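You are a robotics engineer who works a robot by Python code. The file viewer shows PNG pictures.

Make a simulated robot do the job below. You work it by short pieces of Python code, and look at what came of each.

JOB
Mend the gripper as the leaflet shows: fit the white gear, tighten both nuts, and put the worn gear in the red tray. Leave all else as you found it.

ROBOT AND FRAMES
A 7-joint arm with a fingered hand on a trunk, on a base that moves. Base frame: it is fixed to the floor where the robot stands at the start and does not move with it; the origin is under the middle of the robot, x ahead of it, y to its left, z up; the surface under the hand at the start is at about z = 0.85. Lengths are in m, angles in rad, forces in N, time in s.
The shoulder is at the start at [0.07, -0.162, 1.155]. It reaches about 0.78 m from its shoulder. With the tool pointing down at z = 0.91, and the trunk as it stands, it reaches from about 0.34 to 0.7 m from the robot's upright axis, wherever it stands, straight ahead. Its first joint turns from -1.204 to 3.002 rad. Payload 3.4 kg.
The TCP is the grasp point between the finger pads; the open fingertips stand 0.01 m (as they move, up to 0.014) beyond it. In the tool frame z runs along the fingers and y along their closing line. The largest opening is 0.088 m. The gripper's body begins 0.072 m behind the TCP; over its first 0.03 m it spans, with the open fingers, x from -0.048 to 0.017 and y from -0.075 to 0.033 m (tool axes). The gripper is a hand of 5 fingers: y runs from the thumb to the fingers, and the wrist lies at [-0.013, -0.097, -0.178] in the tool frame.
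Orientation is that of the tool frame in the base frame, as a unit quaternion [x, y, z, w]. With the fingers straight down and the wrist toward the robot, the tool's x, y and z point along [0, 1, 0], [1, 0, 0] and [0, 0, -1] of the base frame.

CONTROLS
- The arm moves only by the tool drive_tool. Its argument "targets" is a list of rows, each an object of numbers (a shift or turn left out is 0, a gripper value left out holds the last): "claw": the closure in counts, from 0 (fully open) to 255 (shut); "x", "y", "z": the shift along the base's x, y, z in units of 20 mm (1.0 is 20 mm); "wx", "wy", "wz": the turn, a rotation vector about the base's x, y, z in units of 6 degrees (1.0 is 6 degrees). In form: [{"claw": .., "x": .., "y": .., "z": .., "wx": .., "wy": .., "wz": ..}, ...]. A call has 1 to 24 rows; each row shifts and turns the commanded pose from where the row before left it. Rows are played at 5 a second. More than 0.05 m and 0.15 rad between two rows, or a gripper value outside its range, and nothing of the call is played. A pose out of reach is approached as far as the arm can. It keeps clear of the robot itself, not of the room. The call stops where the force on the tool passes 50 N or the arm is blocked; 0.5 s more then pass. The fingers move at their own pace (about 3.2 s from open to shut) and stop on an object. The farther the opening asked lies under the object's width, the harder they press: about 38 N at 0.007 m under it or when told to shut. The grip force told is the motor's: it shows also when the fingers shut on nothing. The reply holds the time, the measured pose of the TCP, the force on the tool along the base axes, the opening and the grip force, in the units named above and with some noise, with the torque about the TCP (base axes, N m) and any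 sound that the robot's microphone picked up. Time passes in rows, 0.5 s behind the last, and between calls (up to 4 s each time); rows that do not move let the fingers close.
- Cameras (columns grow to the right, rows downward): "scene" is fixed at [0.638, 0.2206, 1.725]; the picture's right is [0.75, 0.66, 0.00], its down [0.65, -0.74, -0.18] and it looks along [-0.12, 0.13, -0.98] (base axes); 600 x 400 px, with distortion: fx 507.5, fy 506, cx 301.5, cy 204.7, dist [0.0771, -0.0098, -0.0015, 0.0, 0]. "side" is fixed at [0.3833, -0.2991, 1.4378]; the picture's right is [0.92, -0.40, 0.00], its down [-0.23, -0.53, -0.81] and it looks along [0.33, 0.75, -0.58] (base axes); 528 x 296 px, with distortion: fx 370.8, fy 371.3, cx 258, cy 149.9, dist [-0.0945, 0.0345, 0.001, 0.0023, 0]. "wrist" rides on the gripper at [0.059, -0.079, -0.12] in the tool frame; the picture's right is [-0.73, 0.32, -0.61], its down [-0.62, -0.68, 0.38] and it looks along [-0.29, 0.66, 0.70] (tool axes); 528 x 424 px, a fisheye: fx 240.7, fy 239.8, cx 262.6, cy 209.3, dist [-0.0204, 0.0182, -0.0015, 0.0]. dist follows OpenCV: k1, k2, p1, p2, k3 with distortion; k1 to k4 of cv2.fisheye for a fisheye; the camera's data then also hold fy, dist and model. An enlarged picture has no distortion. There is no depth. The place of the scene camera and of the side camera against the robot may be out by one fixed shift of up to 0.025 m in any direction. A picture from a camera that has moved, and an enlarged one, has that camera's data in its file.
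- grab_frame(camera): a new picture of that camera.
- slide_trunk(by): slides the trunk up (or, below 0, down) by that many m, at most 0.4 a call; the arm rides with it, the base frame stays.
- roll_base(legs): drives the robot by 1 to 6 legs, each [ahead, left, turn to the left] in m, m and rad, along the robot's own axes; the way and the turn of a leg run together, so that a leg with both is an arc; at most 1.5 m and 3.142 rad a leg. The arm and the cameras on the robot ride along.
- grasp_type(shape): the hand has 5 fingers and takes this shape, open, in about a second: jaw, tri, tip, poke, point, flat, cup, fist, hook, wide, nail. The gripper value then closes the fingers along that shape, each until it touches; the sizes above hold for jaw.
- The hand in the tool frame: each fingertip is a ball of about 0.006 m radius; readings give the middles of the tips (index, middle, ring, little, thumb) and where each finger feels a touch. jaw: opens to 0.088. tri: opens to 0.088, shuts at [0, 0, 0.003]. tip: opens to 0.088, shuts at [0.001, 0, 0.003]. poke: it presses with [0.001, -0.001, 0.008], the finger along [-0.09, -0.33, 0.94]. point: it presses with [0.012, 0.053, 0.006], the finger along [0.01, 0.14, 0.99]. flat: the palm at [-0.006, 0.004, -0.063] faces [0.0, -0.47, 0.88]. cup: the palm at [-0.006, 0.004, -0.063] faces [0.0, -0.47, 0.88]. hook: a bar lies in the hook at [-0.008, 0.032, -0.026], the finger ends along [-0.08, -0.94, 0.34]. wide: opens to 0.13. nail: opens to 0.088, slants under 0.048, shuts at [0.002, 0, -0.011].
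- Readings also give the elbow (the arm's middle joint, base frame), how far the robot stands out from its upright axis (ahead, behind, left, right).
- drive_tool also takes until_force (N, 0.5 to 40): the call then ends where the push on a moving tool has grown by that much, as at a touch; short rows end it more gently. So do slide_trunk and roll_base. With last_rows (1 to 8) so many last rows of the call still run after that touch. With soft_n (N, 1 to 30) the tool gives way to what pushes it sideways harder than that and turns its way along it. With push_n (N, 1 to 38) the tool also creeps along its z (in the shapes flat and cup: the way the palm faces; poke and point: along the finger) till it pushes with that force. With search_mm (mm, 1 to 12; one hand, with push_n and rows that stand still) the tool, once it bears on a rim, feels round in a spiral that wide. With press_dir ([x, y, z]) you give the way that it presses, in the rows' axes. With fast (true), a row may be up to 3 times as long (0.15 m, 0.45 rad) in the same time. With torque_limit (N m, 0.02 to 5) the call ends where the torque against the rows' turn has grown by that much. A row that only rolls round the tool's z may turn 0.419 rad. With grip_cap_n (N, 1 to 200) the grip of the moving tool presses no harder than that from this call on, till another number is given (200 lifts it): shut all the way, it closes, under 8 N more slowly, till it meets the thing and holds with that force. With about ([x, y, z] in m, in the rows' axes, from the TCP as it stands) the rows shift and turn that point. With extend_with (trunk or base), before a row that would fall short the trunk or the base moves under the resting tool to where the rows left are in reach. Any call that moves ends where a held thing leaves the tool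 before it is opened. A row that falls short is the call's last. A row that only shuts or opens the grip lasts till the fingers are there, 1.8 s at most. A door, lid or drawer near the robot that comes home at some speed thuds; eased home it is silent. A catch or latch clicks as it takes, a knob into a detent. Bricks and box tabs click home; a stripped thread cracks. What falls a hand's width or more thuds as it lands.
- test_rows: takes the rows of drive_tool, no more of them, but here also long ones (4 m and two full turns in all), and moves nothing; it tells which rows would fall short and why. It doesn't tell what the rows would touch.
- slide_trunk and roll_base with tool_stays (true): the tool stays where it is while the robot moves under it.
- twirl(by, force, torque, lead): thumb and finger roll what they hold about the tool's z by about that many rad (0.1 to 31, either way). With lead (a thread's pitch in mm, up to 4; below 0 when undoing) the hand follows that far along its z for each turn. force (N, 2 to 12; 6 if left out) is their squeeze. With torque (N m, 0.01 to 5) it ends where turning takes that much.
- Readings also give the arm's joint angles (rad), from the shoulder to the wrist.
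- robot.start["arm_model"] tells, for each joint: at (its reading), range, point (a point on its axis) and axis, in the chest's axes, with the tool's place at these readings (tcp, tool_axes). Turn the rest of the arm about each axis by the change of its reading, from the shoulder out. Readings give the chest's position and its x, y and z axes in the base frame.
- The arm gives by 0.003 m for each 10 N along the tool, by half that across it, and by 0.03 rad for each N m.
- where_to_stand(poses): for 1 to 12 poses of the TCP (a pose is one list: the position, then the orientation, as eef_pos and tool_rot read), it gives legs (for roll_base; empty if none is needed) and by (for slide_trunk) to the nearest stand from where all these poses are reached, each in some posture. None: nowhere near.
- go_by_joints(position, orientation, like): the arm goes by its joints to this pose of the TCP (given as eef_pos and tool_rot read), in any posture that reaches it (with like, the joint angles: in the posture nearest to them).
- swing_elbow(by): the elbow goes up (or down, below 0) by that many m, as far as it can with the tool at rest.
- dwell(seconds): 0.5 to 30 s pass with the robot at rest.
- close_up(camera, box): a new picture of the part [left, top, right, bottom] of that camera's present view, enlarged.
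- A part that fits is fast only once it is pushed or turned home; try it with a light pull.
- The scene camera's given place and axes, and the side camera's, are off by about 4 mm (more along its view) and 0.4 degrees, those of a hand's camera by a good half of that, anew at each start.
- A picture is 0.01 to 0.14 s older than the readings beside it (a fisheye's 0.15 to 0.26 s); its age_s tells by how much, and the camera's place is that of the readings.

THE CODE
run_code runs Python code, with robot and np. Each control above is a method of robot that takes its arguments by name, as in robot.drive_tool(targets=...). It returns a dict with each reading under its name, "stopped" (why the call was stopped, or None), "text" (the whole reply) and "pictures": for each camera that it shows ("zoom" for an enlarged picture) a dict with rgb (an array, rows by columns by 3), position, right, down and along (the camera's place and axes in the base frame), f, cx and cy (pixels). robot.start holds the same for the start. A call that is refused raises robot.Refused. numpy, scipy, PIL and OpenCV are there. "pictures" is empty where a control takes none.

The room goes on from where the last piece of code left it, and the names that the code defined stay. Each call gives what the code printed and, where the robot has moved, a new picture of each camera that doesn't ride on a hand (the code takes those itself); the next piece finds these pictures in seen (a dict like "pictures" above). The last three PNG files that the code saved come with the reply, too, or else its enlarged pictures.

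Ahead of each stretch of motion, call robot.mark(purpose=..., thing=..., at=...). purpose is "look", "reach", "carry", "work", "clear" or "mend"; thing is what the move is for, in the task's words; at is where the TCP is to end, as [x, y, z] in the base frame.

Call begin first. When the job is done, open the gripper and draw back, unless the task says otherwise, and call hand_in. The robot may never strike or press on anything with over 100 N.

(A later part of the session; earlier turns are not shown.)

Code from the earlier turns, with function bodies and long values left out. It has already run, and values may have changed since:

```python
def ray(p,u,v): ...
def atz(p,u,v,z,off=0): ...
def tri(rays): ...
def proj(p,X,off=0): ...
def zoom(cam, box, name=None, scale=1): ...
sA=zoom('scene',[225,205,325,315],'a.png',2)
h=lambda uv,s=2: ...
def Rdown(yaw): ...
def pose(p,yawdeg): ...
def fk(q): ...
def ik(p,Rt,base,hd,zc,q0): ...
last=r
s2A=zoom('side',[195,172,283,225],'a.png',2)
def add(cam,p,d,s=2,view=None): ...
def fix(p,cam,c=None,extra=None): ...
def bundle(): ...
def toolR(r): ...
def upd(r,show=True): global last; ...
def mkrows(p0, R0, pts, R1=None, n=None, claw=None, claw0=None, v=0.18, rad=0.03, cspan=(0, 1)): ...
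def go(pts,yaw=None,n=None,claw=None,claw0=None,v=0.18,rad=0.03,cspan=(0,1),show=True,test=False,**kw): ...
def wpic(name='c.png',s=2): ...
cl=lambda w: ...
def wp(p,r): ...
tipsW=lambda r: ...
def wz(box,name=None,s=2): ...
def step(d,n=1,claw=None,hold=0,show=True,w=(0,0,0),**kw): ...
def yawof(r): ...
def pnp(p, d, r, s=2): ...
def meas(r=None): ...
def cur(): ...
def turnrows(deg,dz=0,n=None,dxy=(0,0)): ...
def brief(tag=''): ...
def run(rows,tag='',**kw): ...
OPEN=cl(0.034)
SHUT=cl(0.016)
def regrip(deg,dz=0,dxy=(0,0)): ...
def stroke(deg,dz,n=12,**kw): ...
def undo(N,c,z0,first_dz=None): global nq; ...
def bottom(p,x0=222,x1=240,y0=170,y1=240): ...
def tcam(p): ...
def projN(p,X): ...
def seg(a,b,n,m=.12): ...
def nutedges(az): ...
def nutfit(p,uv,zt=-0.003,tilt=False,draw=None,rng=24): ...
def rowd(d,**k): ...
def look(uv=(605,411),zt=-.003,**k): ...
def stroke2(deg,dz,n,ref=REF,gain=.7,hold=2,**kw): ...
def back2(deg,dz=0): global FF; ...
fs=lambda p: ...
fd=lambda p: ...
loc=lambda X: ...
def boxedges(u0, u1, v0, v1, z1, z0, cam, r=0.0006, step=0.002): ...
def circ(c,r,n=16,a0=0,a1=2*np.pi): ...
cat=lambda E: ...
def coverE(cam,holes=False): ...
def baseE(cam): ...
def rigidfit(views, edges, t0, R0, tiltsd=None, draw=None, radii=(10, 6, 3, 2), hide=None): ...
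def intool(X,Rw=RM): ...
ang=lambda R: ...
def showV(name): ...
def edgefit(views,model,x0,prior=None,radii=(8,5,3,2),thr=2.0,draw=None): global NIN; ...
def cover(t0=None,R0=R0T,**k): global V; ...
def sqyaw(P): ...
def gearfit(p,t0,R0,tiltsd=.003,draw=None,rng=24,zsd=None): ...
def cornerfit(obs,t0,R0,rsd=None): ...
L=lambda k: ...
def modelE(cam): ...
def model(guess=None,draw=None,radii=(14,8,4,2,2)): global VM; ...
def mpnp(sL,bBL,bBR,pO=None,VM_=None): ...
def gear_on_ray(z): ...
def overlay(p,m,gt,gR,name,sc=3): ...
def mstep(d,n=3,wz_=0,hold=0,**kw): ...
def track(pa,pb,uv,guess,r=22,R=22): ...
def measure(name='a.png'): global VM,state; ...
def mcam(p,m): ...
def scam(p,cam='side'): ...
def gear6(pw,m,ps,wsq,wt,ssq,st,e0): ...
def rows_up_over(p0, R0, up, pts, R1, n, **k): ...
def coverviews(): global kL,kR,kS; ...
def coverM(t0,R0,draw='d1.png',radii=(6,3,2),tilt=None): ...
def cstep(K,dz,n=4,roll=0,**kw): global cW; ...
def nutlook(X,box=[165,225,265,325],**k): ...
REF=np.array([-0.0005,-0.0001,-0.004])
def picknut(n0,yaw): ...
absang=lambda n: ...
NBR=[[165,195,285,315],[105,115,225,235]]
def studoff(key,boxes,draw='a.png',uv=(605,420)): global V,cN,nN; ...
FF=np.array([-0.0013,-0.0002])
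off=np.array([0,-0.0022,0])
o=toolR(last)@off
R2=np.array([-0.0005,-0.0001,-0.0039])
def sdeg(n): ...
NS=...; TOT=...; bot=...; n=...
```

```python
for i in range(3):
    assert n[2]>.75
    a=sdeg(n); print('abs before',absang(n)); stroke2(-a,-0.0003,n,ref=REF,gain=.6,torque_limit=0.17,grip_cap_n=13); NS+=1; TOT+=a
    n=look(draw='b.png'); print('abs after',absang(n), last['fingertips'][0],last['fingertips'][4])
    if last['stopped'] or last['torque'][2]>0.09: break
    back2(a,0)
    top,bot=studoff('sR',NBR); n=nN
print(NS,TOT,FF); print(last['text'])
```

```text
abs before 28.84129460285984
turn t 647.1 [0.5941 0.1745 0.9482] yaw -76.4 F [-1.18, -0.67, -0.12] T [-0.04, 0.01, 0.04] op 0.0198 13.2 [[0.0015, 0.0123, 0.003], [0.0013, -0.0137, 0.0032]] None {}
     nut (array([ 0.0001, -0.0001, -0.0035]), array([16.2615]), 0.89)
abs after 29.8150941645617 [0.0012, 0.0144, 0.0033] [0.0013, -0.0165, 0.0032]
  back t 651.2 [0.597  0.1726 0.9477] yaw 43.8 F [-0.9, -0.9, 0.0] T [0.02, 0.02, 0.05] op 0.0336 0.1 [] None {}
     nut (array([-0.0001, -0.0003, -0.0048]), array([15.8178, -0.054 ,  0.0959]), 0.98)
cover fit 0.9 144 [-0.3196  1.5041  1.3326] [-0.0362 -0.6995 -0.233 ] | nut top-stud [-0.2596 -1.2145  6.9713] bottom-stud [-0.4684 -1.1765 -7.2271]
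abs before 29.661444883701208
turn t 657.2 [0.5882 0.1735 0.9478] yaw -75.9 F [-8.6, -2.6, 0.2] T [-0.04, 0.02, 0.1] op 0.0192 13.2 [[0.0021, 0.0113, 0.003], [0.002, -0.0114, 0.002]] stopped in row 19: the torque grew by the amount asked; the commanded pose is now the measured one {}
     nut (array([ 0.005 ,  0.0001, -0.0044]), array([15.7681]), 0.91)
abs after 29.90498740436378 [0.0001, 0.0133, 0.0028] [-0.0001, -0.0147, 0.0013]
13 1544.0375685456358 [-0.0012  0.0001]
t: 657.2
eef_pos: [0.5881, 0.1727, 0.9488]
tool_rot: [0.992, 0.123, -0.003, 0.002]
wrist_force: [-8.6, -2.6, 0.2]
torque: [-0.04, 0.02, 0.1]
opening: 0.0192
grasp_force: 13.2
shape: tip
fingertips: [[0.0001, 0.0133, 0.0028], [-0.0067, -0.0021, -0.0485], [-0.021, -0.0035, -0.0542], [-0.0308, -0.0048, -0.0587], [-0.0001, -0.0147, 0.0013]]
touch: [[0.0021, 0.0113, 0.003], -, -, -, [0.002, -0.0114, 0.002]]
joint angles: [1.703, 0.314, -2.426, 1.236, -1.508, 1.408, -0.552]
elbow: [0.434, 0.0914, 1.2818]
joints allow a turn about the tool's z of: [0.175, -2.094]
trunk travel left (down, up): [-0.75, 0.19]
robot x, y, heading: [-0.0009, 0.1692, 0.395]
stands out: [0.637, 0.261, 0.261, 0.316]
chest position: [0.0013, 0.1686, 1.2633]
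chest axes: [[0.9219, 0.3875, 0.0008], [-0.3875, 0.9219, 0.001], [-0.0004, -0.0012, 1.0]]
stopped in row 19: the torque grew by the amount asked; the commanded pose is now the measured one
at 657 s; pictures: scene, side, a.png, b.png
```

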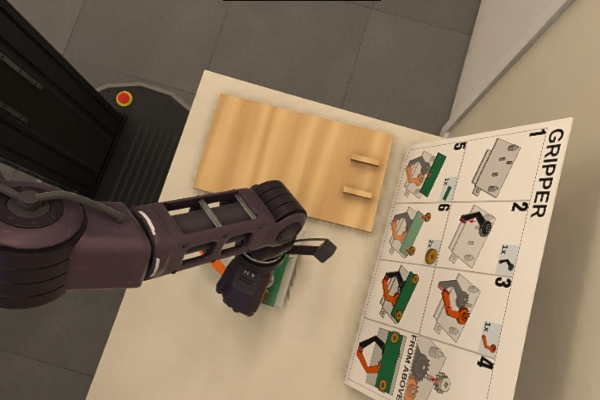

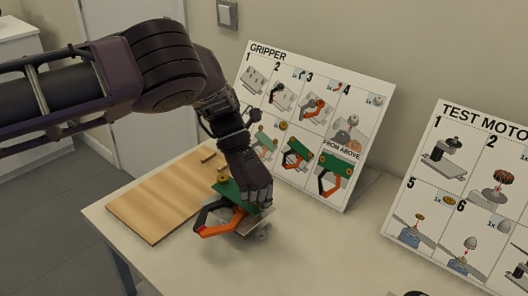

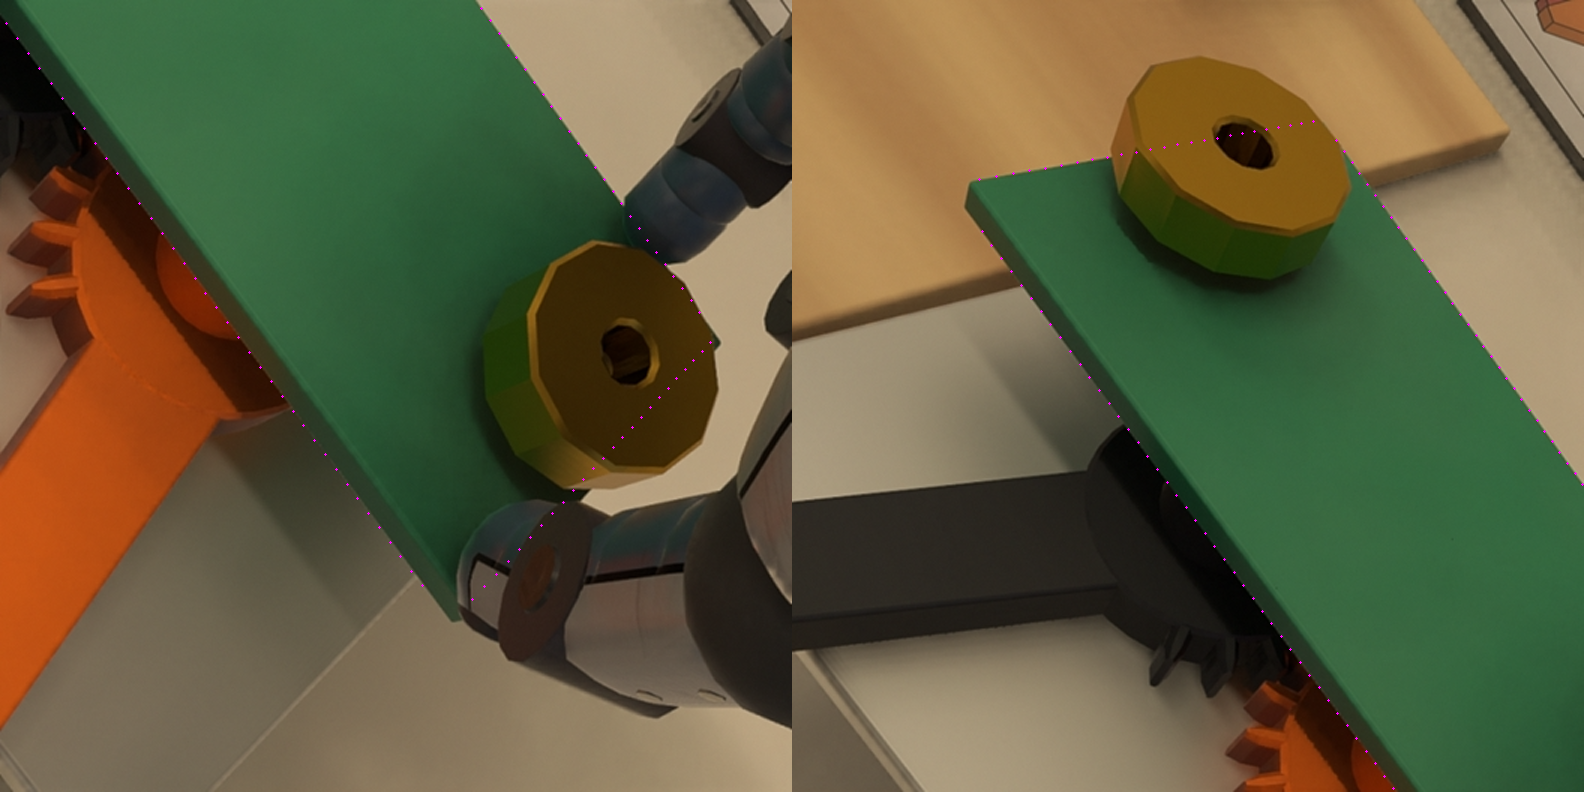

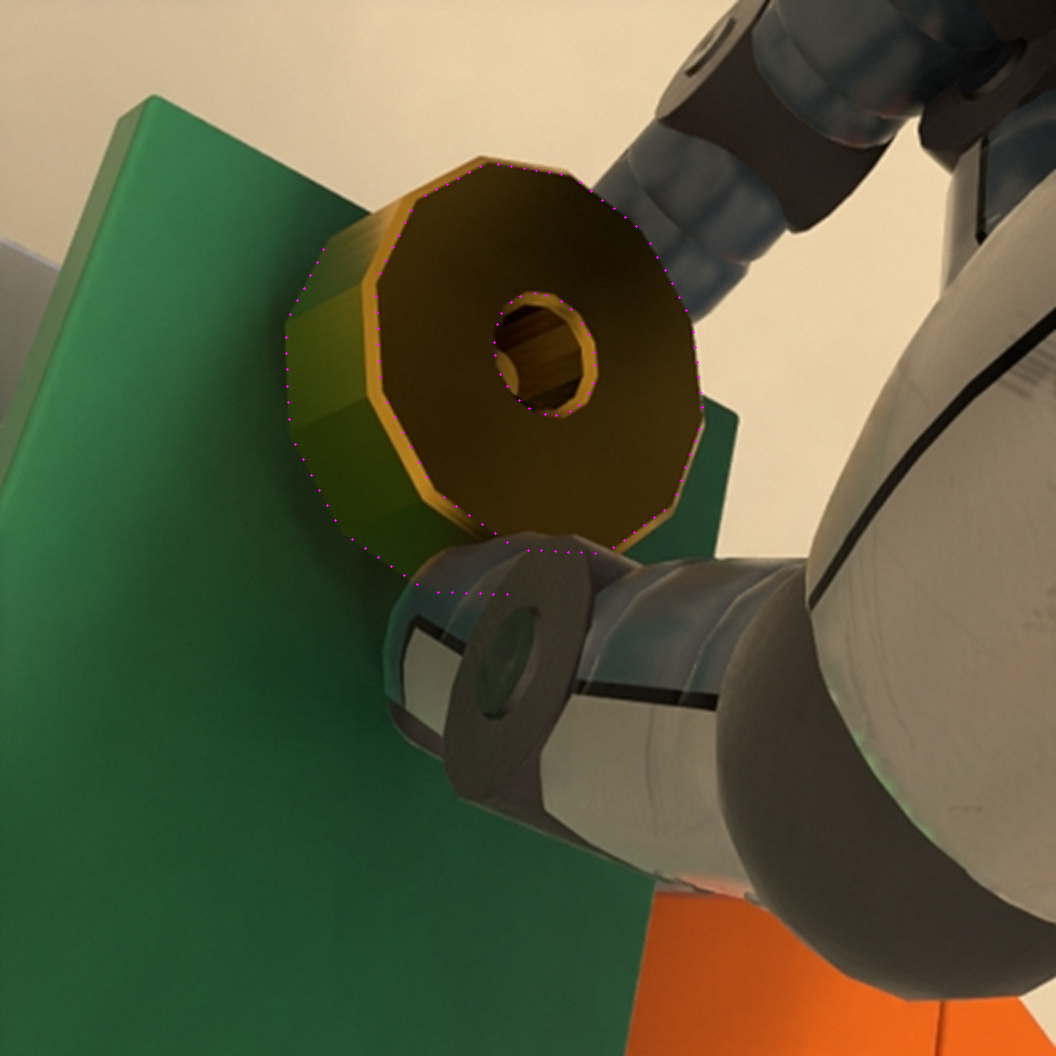

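```python
d=toolR(last)@(n[0]-REF)*.72
run([dict(claw=OPEN)]+turnrows(28,d[2],n=4,dxy=d[:2]),'back')
n=look(); print('abs',absang(n))
assert n[2]>.75
d=np.clip(toolR(last)@(n[0]-REF)*.7,-.002,.002)
run([rowd(d,claw=SHUT),dict(claw=SHUT),dict(x=0.)]+turnrows(-22,0,n=7)+[dict(x=0.)],'snug',torque_limit=0.18)
n=look(draw='b.png'); print('abs',absang(n)); print(last['text'])
```

```text
back t 659.8 [0.5981 0.1738 0.9471] yaw -47.8 F [-1.1, -0.8, -0.1] T [-0.03, -0.01, 0.04] op 0.0351 0.0 [] None {}
     nut (array([-0.0022, -0.0012, -0.0053]), array([18.5678]), 0.97)
abs 0.7668193855519547
snug t 662.8 [0.5945 0.1738 0.9478] yaw -69.6 F [-2.5, -2.4, 0.2] T [-0.04, 0.01, 0.09] op 0.0198 12.7 [[0.0002, 0.0115, 0.0035], [-0.0014, -0.0128, 0.0023]] None {}
     nut (array([-0.    ,  0.    , -0.0037]), array([9.1995]), 0.8)
abs 29.59315244326217
t: 662.8
eef_pos: [0.594, 0.1729, 0.948]
tool_rot: [0.984, 0.177, -0.004, -0.001]
wrist_force: [-2.5, -2.4, 0.2]
torque: [-0.04, 0.01, 0.09]
opening: 0.0198
grasp_force: 12.7
shape: tip
fingertips: [[0.0004, 0.0152, 0.0032], [-0.0073, -0.0016, -0.0487], [-0.0222, -0.0041, -0.0544], [-0.0316, -0.0037, -0.0585], [-0.0025, -0.0167, 0.0019]]
touch: [[0.0002, 0.0115, 0.0035], -, -, -, [-0.0014, -0.0128, 0.0023]]
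joint angles: [1.714, 0.335, -2.421, 1.281, -1.576, 1.375, -0.606]
elbow: [0.4361, 0.0865, 1.2845]
joints allow a turn about the tool's z of: [0.175, -1.92]
trunk travel left (down, up): [-0.75, 0.19]
robot x, y, heading: [-0.0009, 0.1692, 0.395]
stands out: [0.633, 0.261, 0.261, 0.323]
chest position: [0.0014, 0.169, 1.2636]
chest axes: [[0.9219, 0.3874, -0.0005], [-0.3874, 0.9219, 0.0016], [0.0011, -0.0013, 1.0]]
at 663 s; pictures: scene, side, b.png
```

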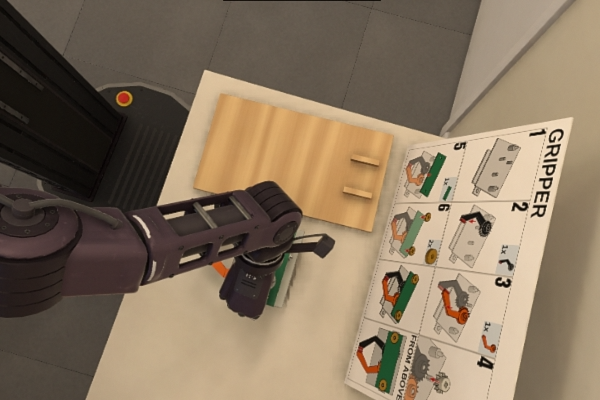

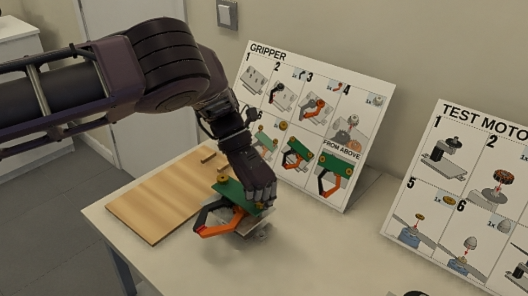

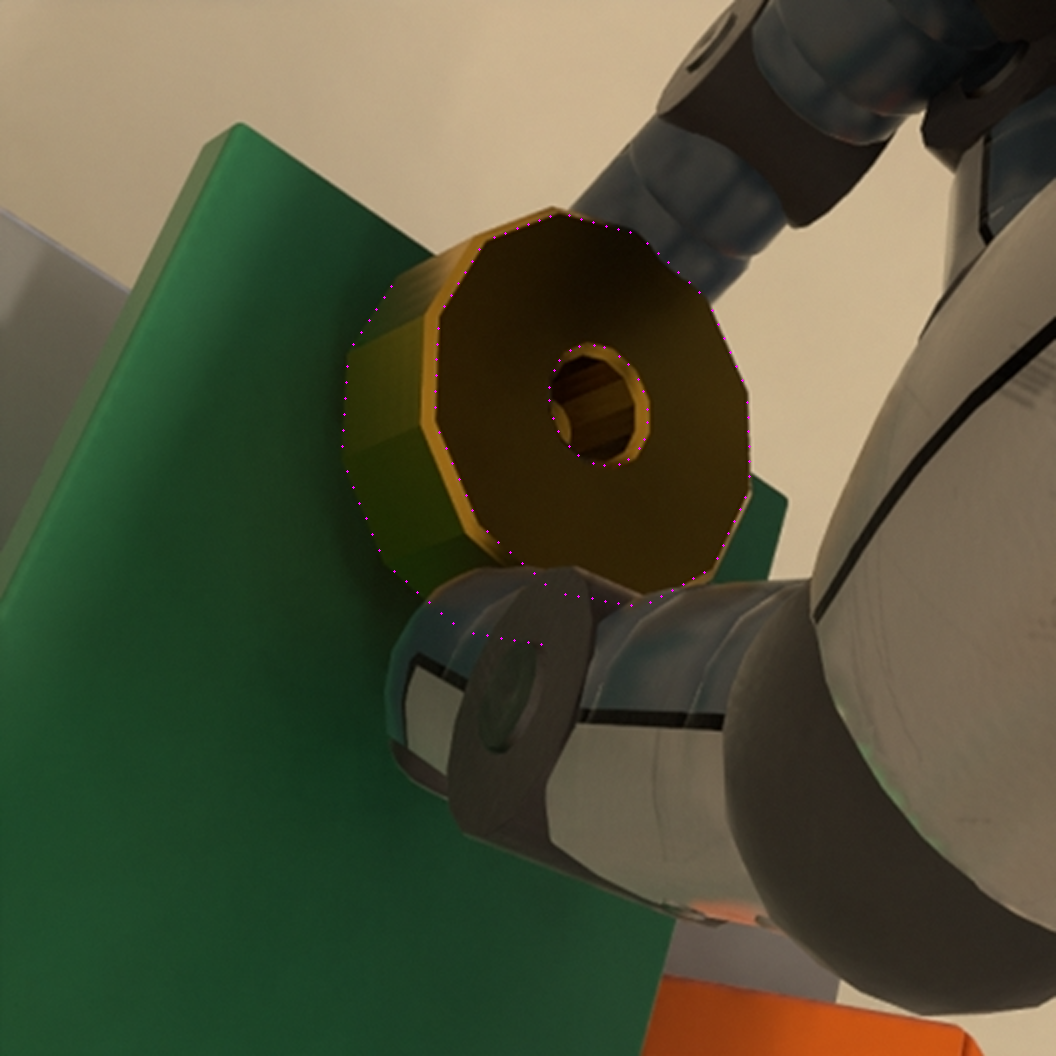

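```python
E=np.array([0.50,0.29,1.06])
robot.mark(purpose='clear',thing='right nut',at=[float(v) for v in E])
run([dict(claw=cl(0.040))],'open')
n=look(); print('abs',absang(n))
p0,R0=cur()
rows=rows_up_over(p0,R0,0.02,[[p0[0],p0[1],1.005],E],Rdown(np.radians(-50)),n=14,rad=0.025,claw=0,claw0=cl(0.040),cspan=(.25,.95))
t=robot.test_rows(targets=rows)['text']; print(t)
assert t.startswith('every row')
run(rows,grip_cap_n=200)
wpic()
zoom('side',[195,172,283,225],'a.png',2); zoom('scene',[190,195,325,315],'b.png',1.5)
```

```text
open t 664.2 [0.5958 0.1754 0.9467] yaw -69.7 F [-0.46, -0.67, 0.12] T [0.05, 0.01, -0.05] op 0.0396 0.0 [] None {}
     nut (array([-0.0012,  0.0001, -0.0042]), array([9.9582]), 0.9)
abs 0.23946460811118442
every row is in reach
fingertips at the last pose, as now bent (base frame): [[0.517, 0.268, 1.058], [0.492, 0.286, 1.102], [0.48, 0.28, 1.109], [0.473, 0.275, 1.114], [0.483, 0.309, 1.059]]
 t 667.5 [0.5005 0.2878 1.062 ] yaw -50.1 F [0.6, 0.1, 0.4] T [-0.02, 0.01, 0.0] op 0.0866 0.1 [] None {}
Traceback (most recent call last):
  File "code115", line 11, in <module>
    zoom('side',[195,172,283,225],'a.png',2); zoom('scene',[190,195,325,315],'b.png',1.5)
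                                              ~~~~^^^^^^^^^^^^^^^^^^^^^^^^^^^^^^^^^^^^^^^
  File "code5", line 38, in zoom
    if scale!=1: im=im.resize((im.width*scale,im.height*scale),Image.BICUBIC)
                    ~~~~~~~~~^^^^^^^^^^^^^^^^^^^^^^^^^^^^^^^^^^^^^^^^^^^^^^^^
TypeError: 'float' object cannot be interpreted as an integer
at 667 s; pictures: scene, side, c.png, a.png
```

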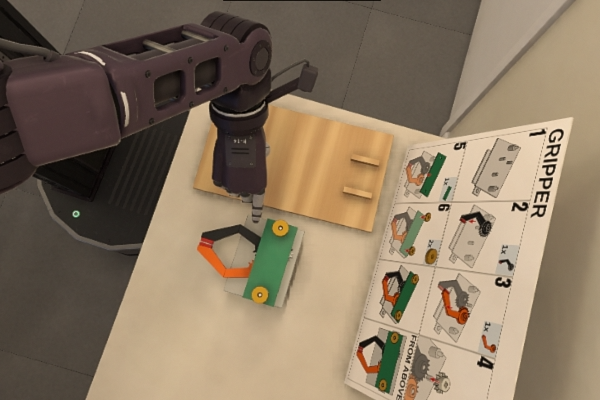

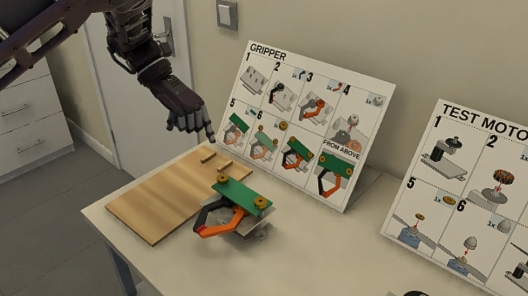

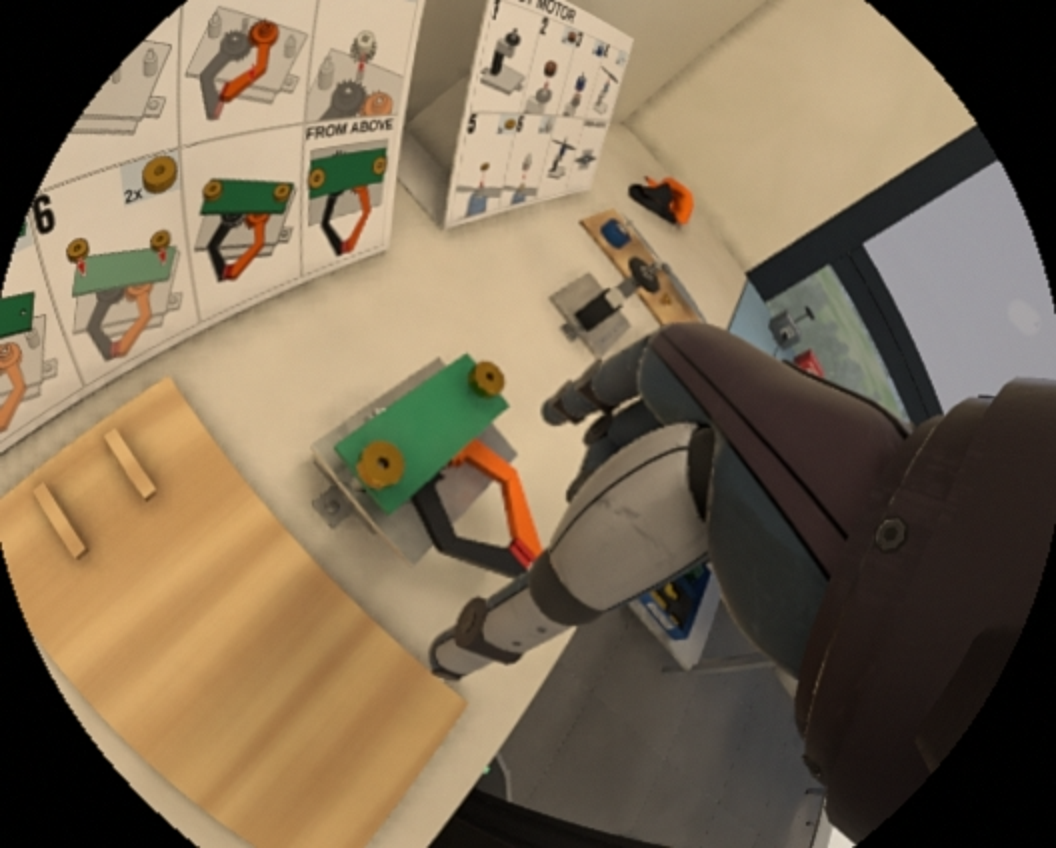

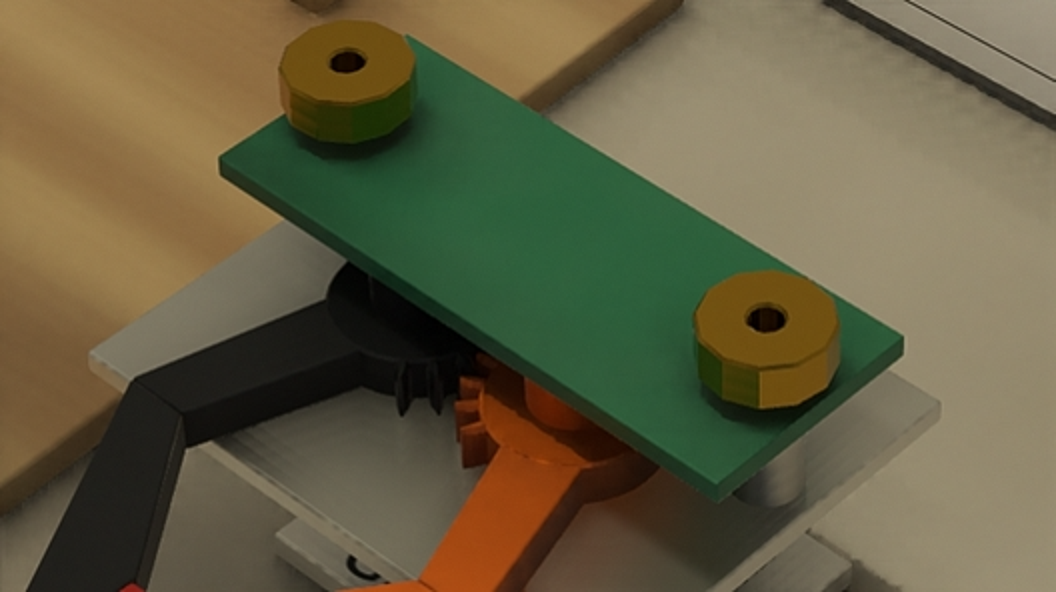

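```python
from PIL import Image
def rgbof(p):
    if isinstance(p,dict): return p['rgb'] if 'rgb' in p else p['pictures']['zoom']['rgb']
    return np.array(p)
e2=robot.close_up(camera='side',box=[195,172,283,225])['pictures']['zoom']['rgb']
e1=robot.close_up(camera='scene',box=[225,205,325,315])['pictures']['zoom']['rgb']
a2=rgbof(s2A); a1=rgbof(sA); print(a2.shape,e2.shape,a1.shape,e1.shape)
df=np.clip(np.abs(a2.astype(int)-e2.astype(int))*3,0,255).astype(np.uint8)
im=Image.fromarray(np.vstack([a2,e2,df])); im.resize((im.width*2,im.height*2),Image.BICUBIC).save('a.png')
df1=np.clip(np.abs(a1.astype(int)-e1.astype(int))*3,0,255).astype(np.uint8)
Image.fromarray(np.hstack([a1,e1,df1])).save('b.png')
S=robot.start['pictures']; f1=robot.grab_frame(camera='scene')['pictures']['scene']['rgb']; f2=robot.grab_frame(camera='side')['pictures']['side']['rgb']
top_=np.hstack([S['scene']['rgb'],f1]); b_=np.hstack([S['side']['rgb'],f2]); b_=np.pad(b_,((0,0),(0,top_.shape[1]-b_.shape[1]),(0,0)))
Image.fromarray(np.vstack([top_,b_])).save('c.png')
```

```text
(296, 528, 3) (296, 528, 3) (396, 600, 3) (396, 600, 3)
at 667 s; pictures: a.png, b.png, c.png
```

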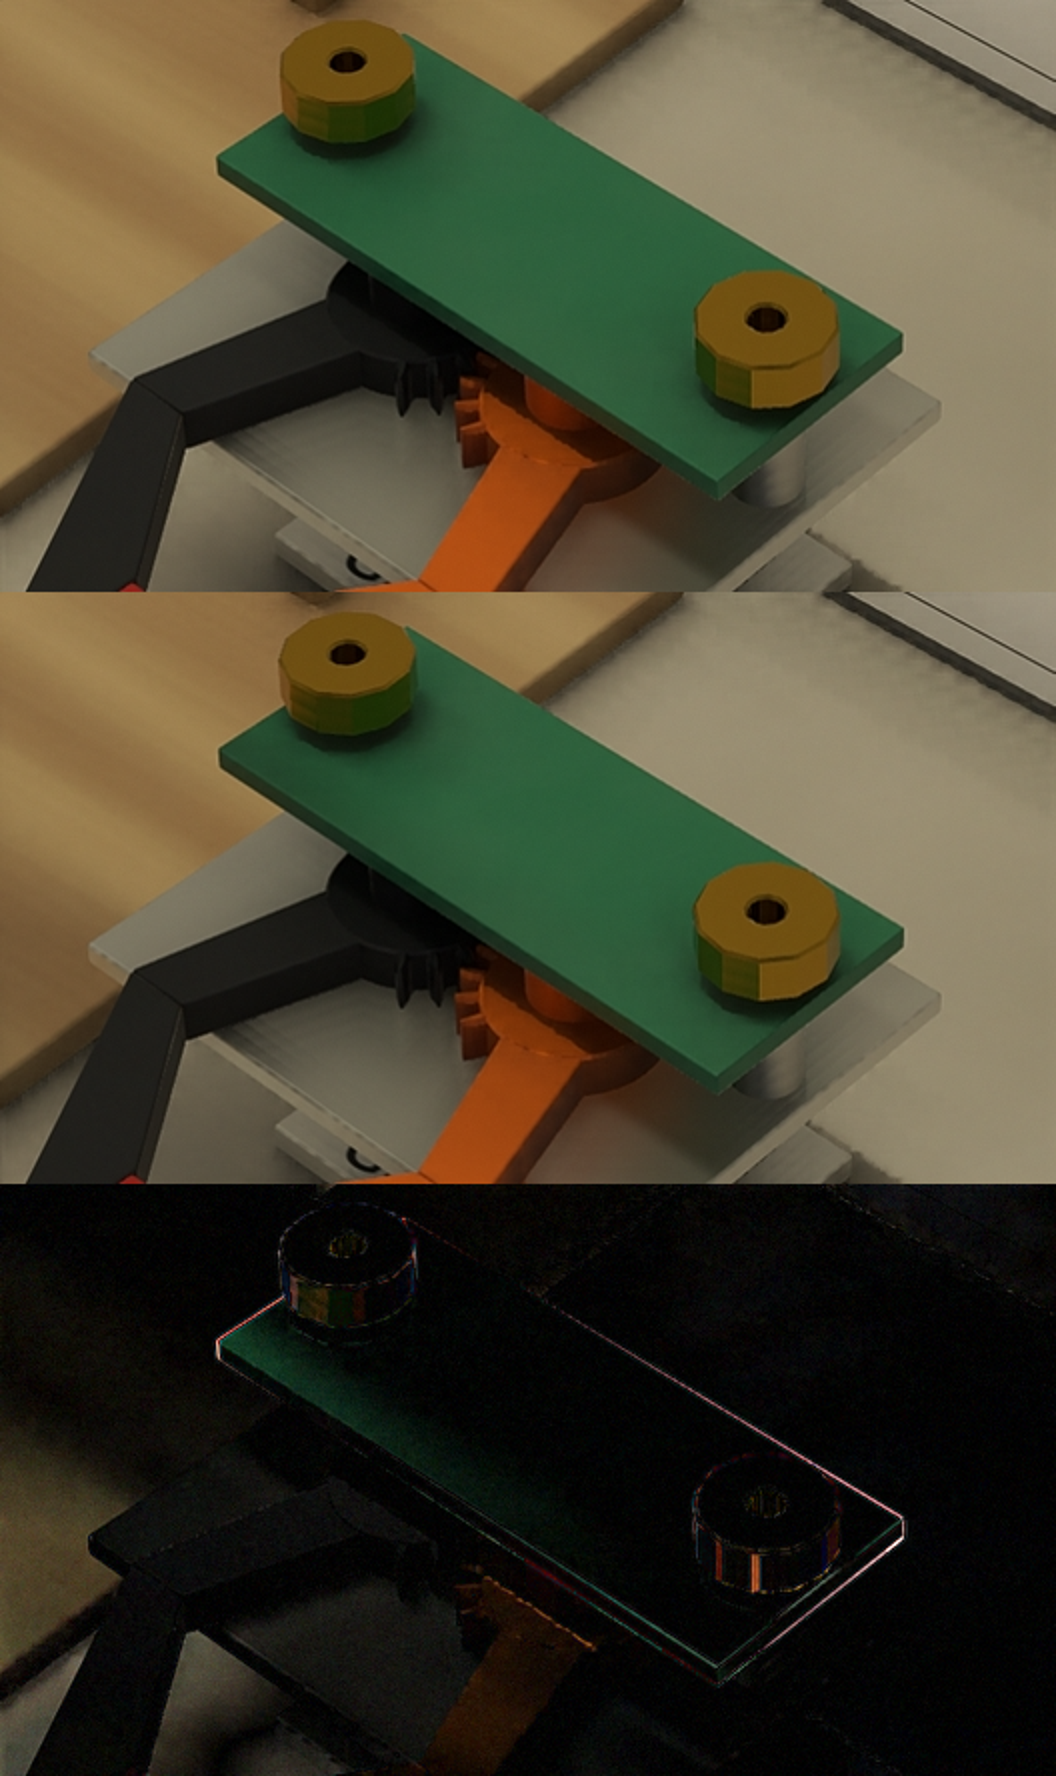

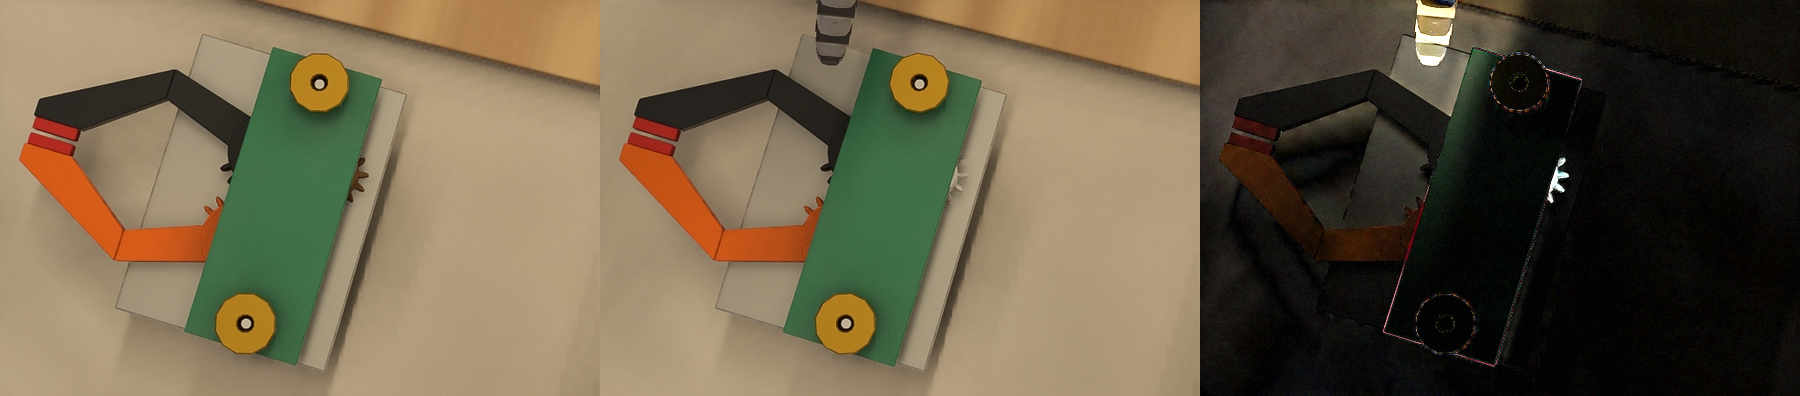

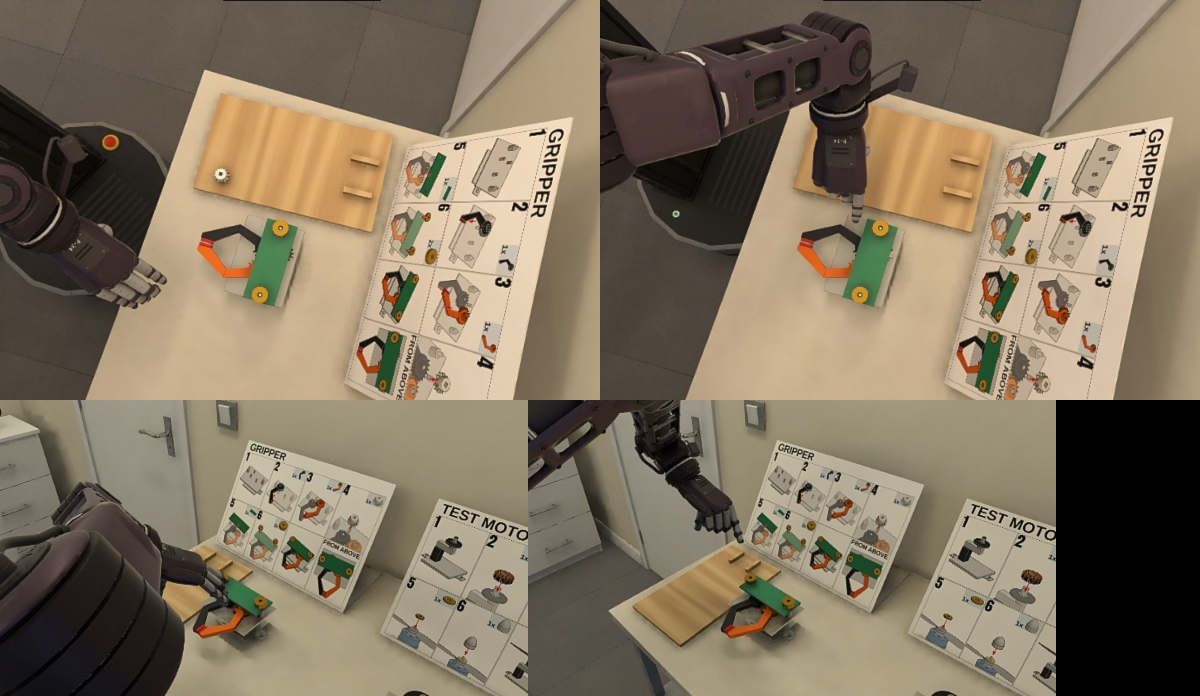

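Request:
hand_in()

```text
Handed in.
```

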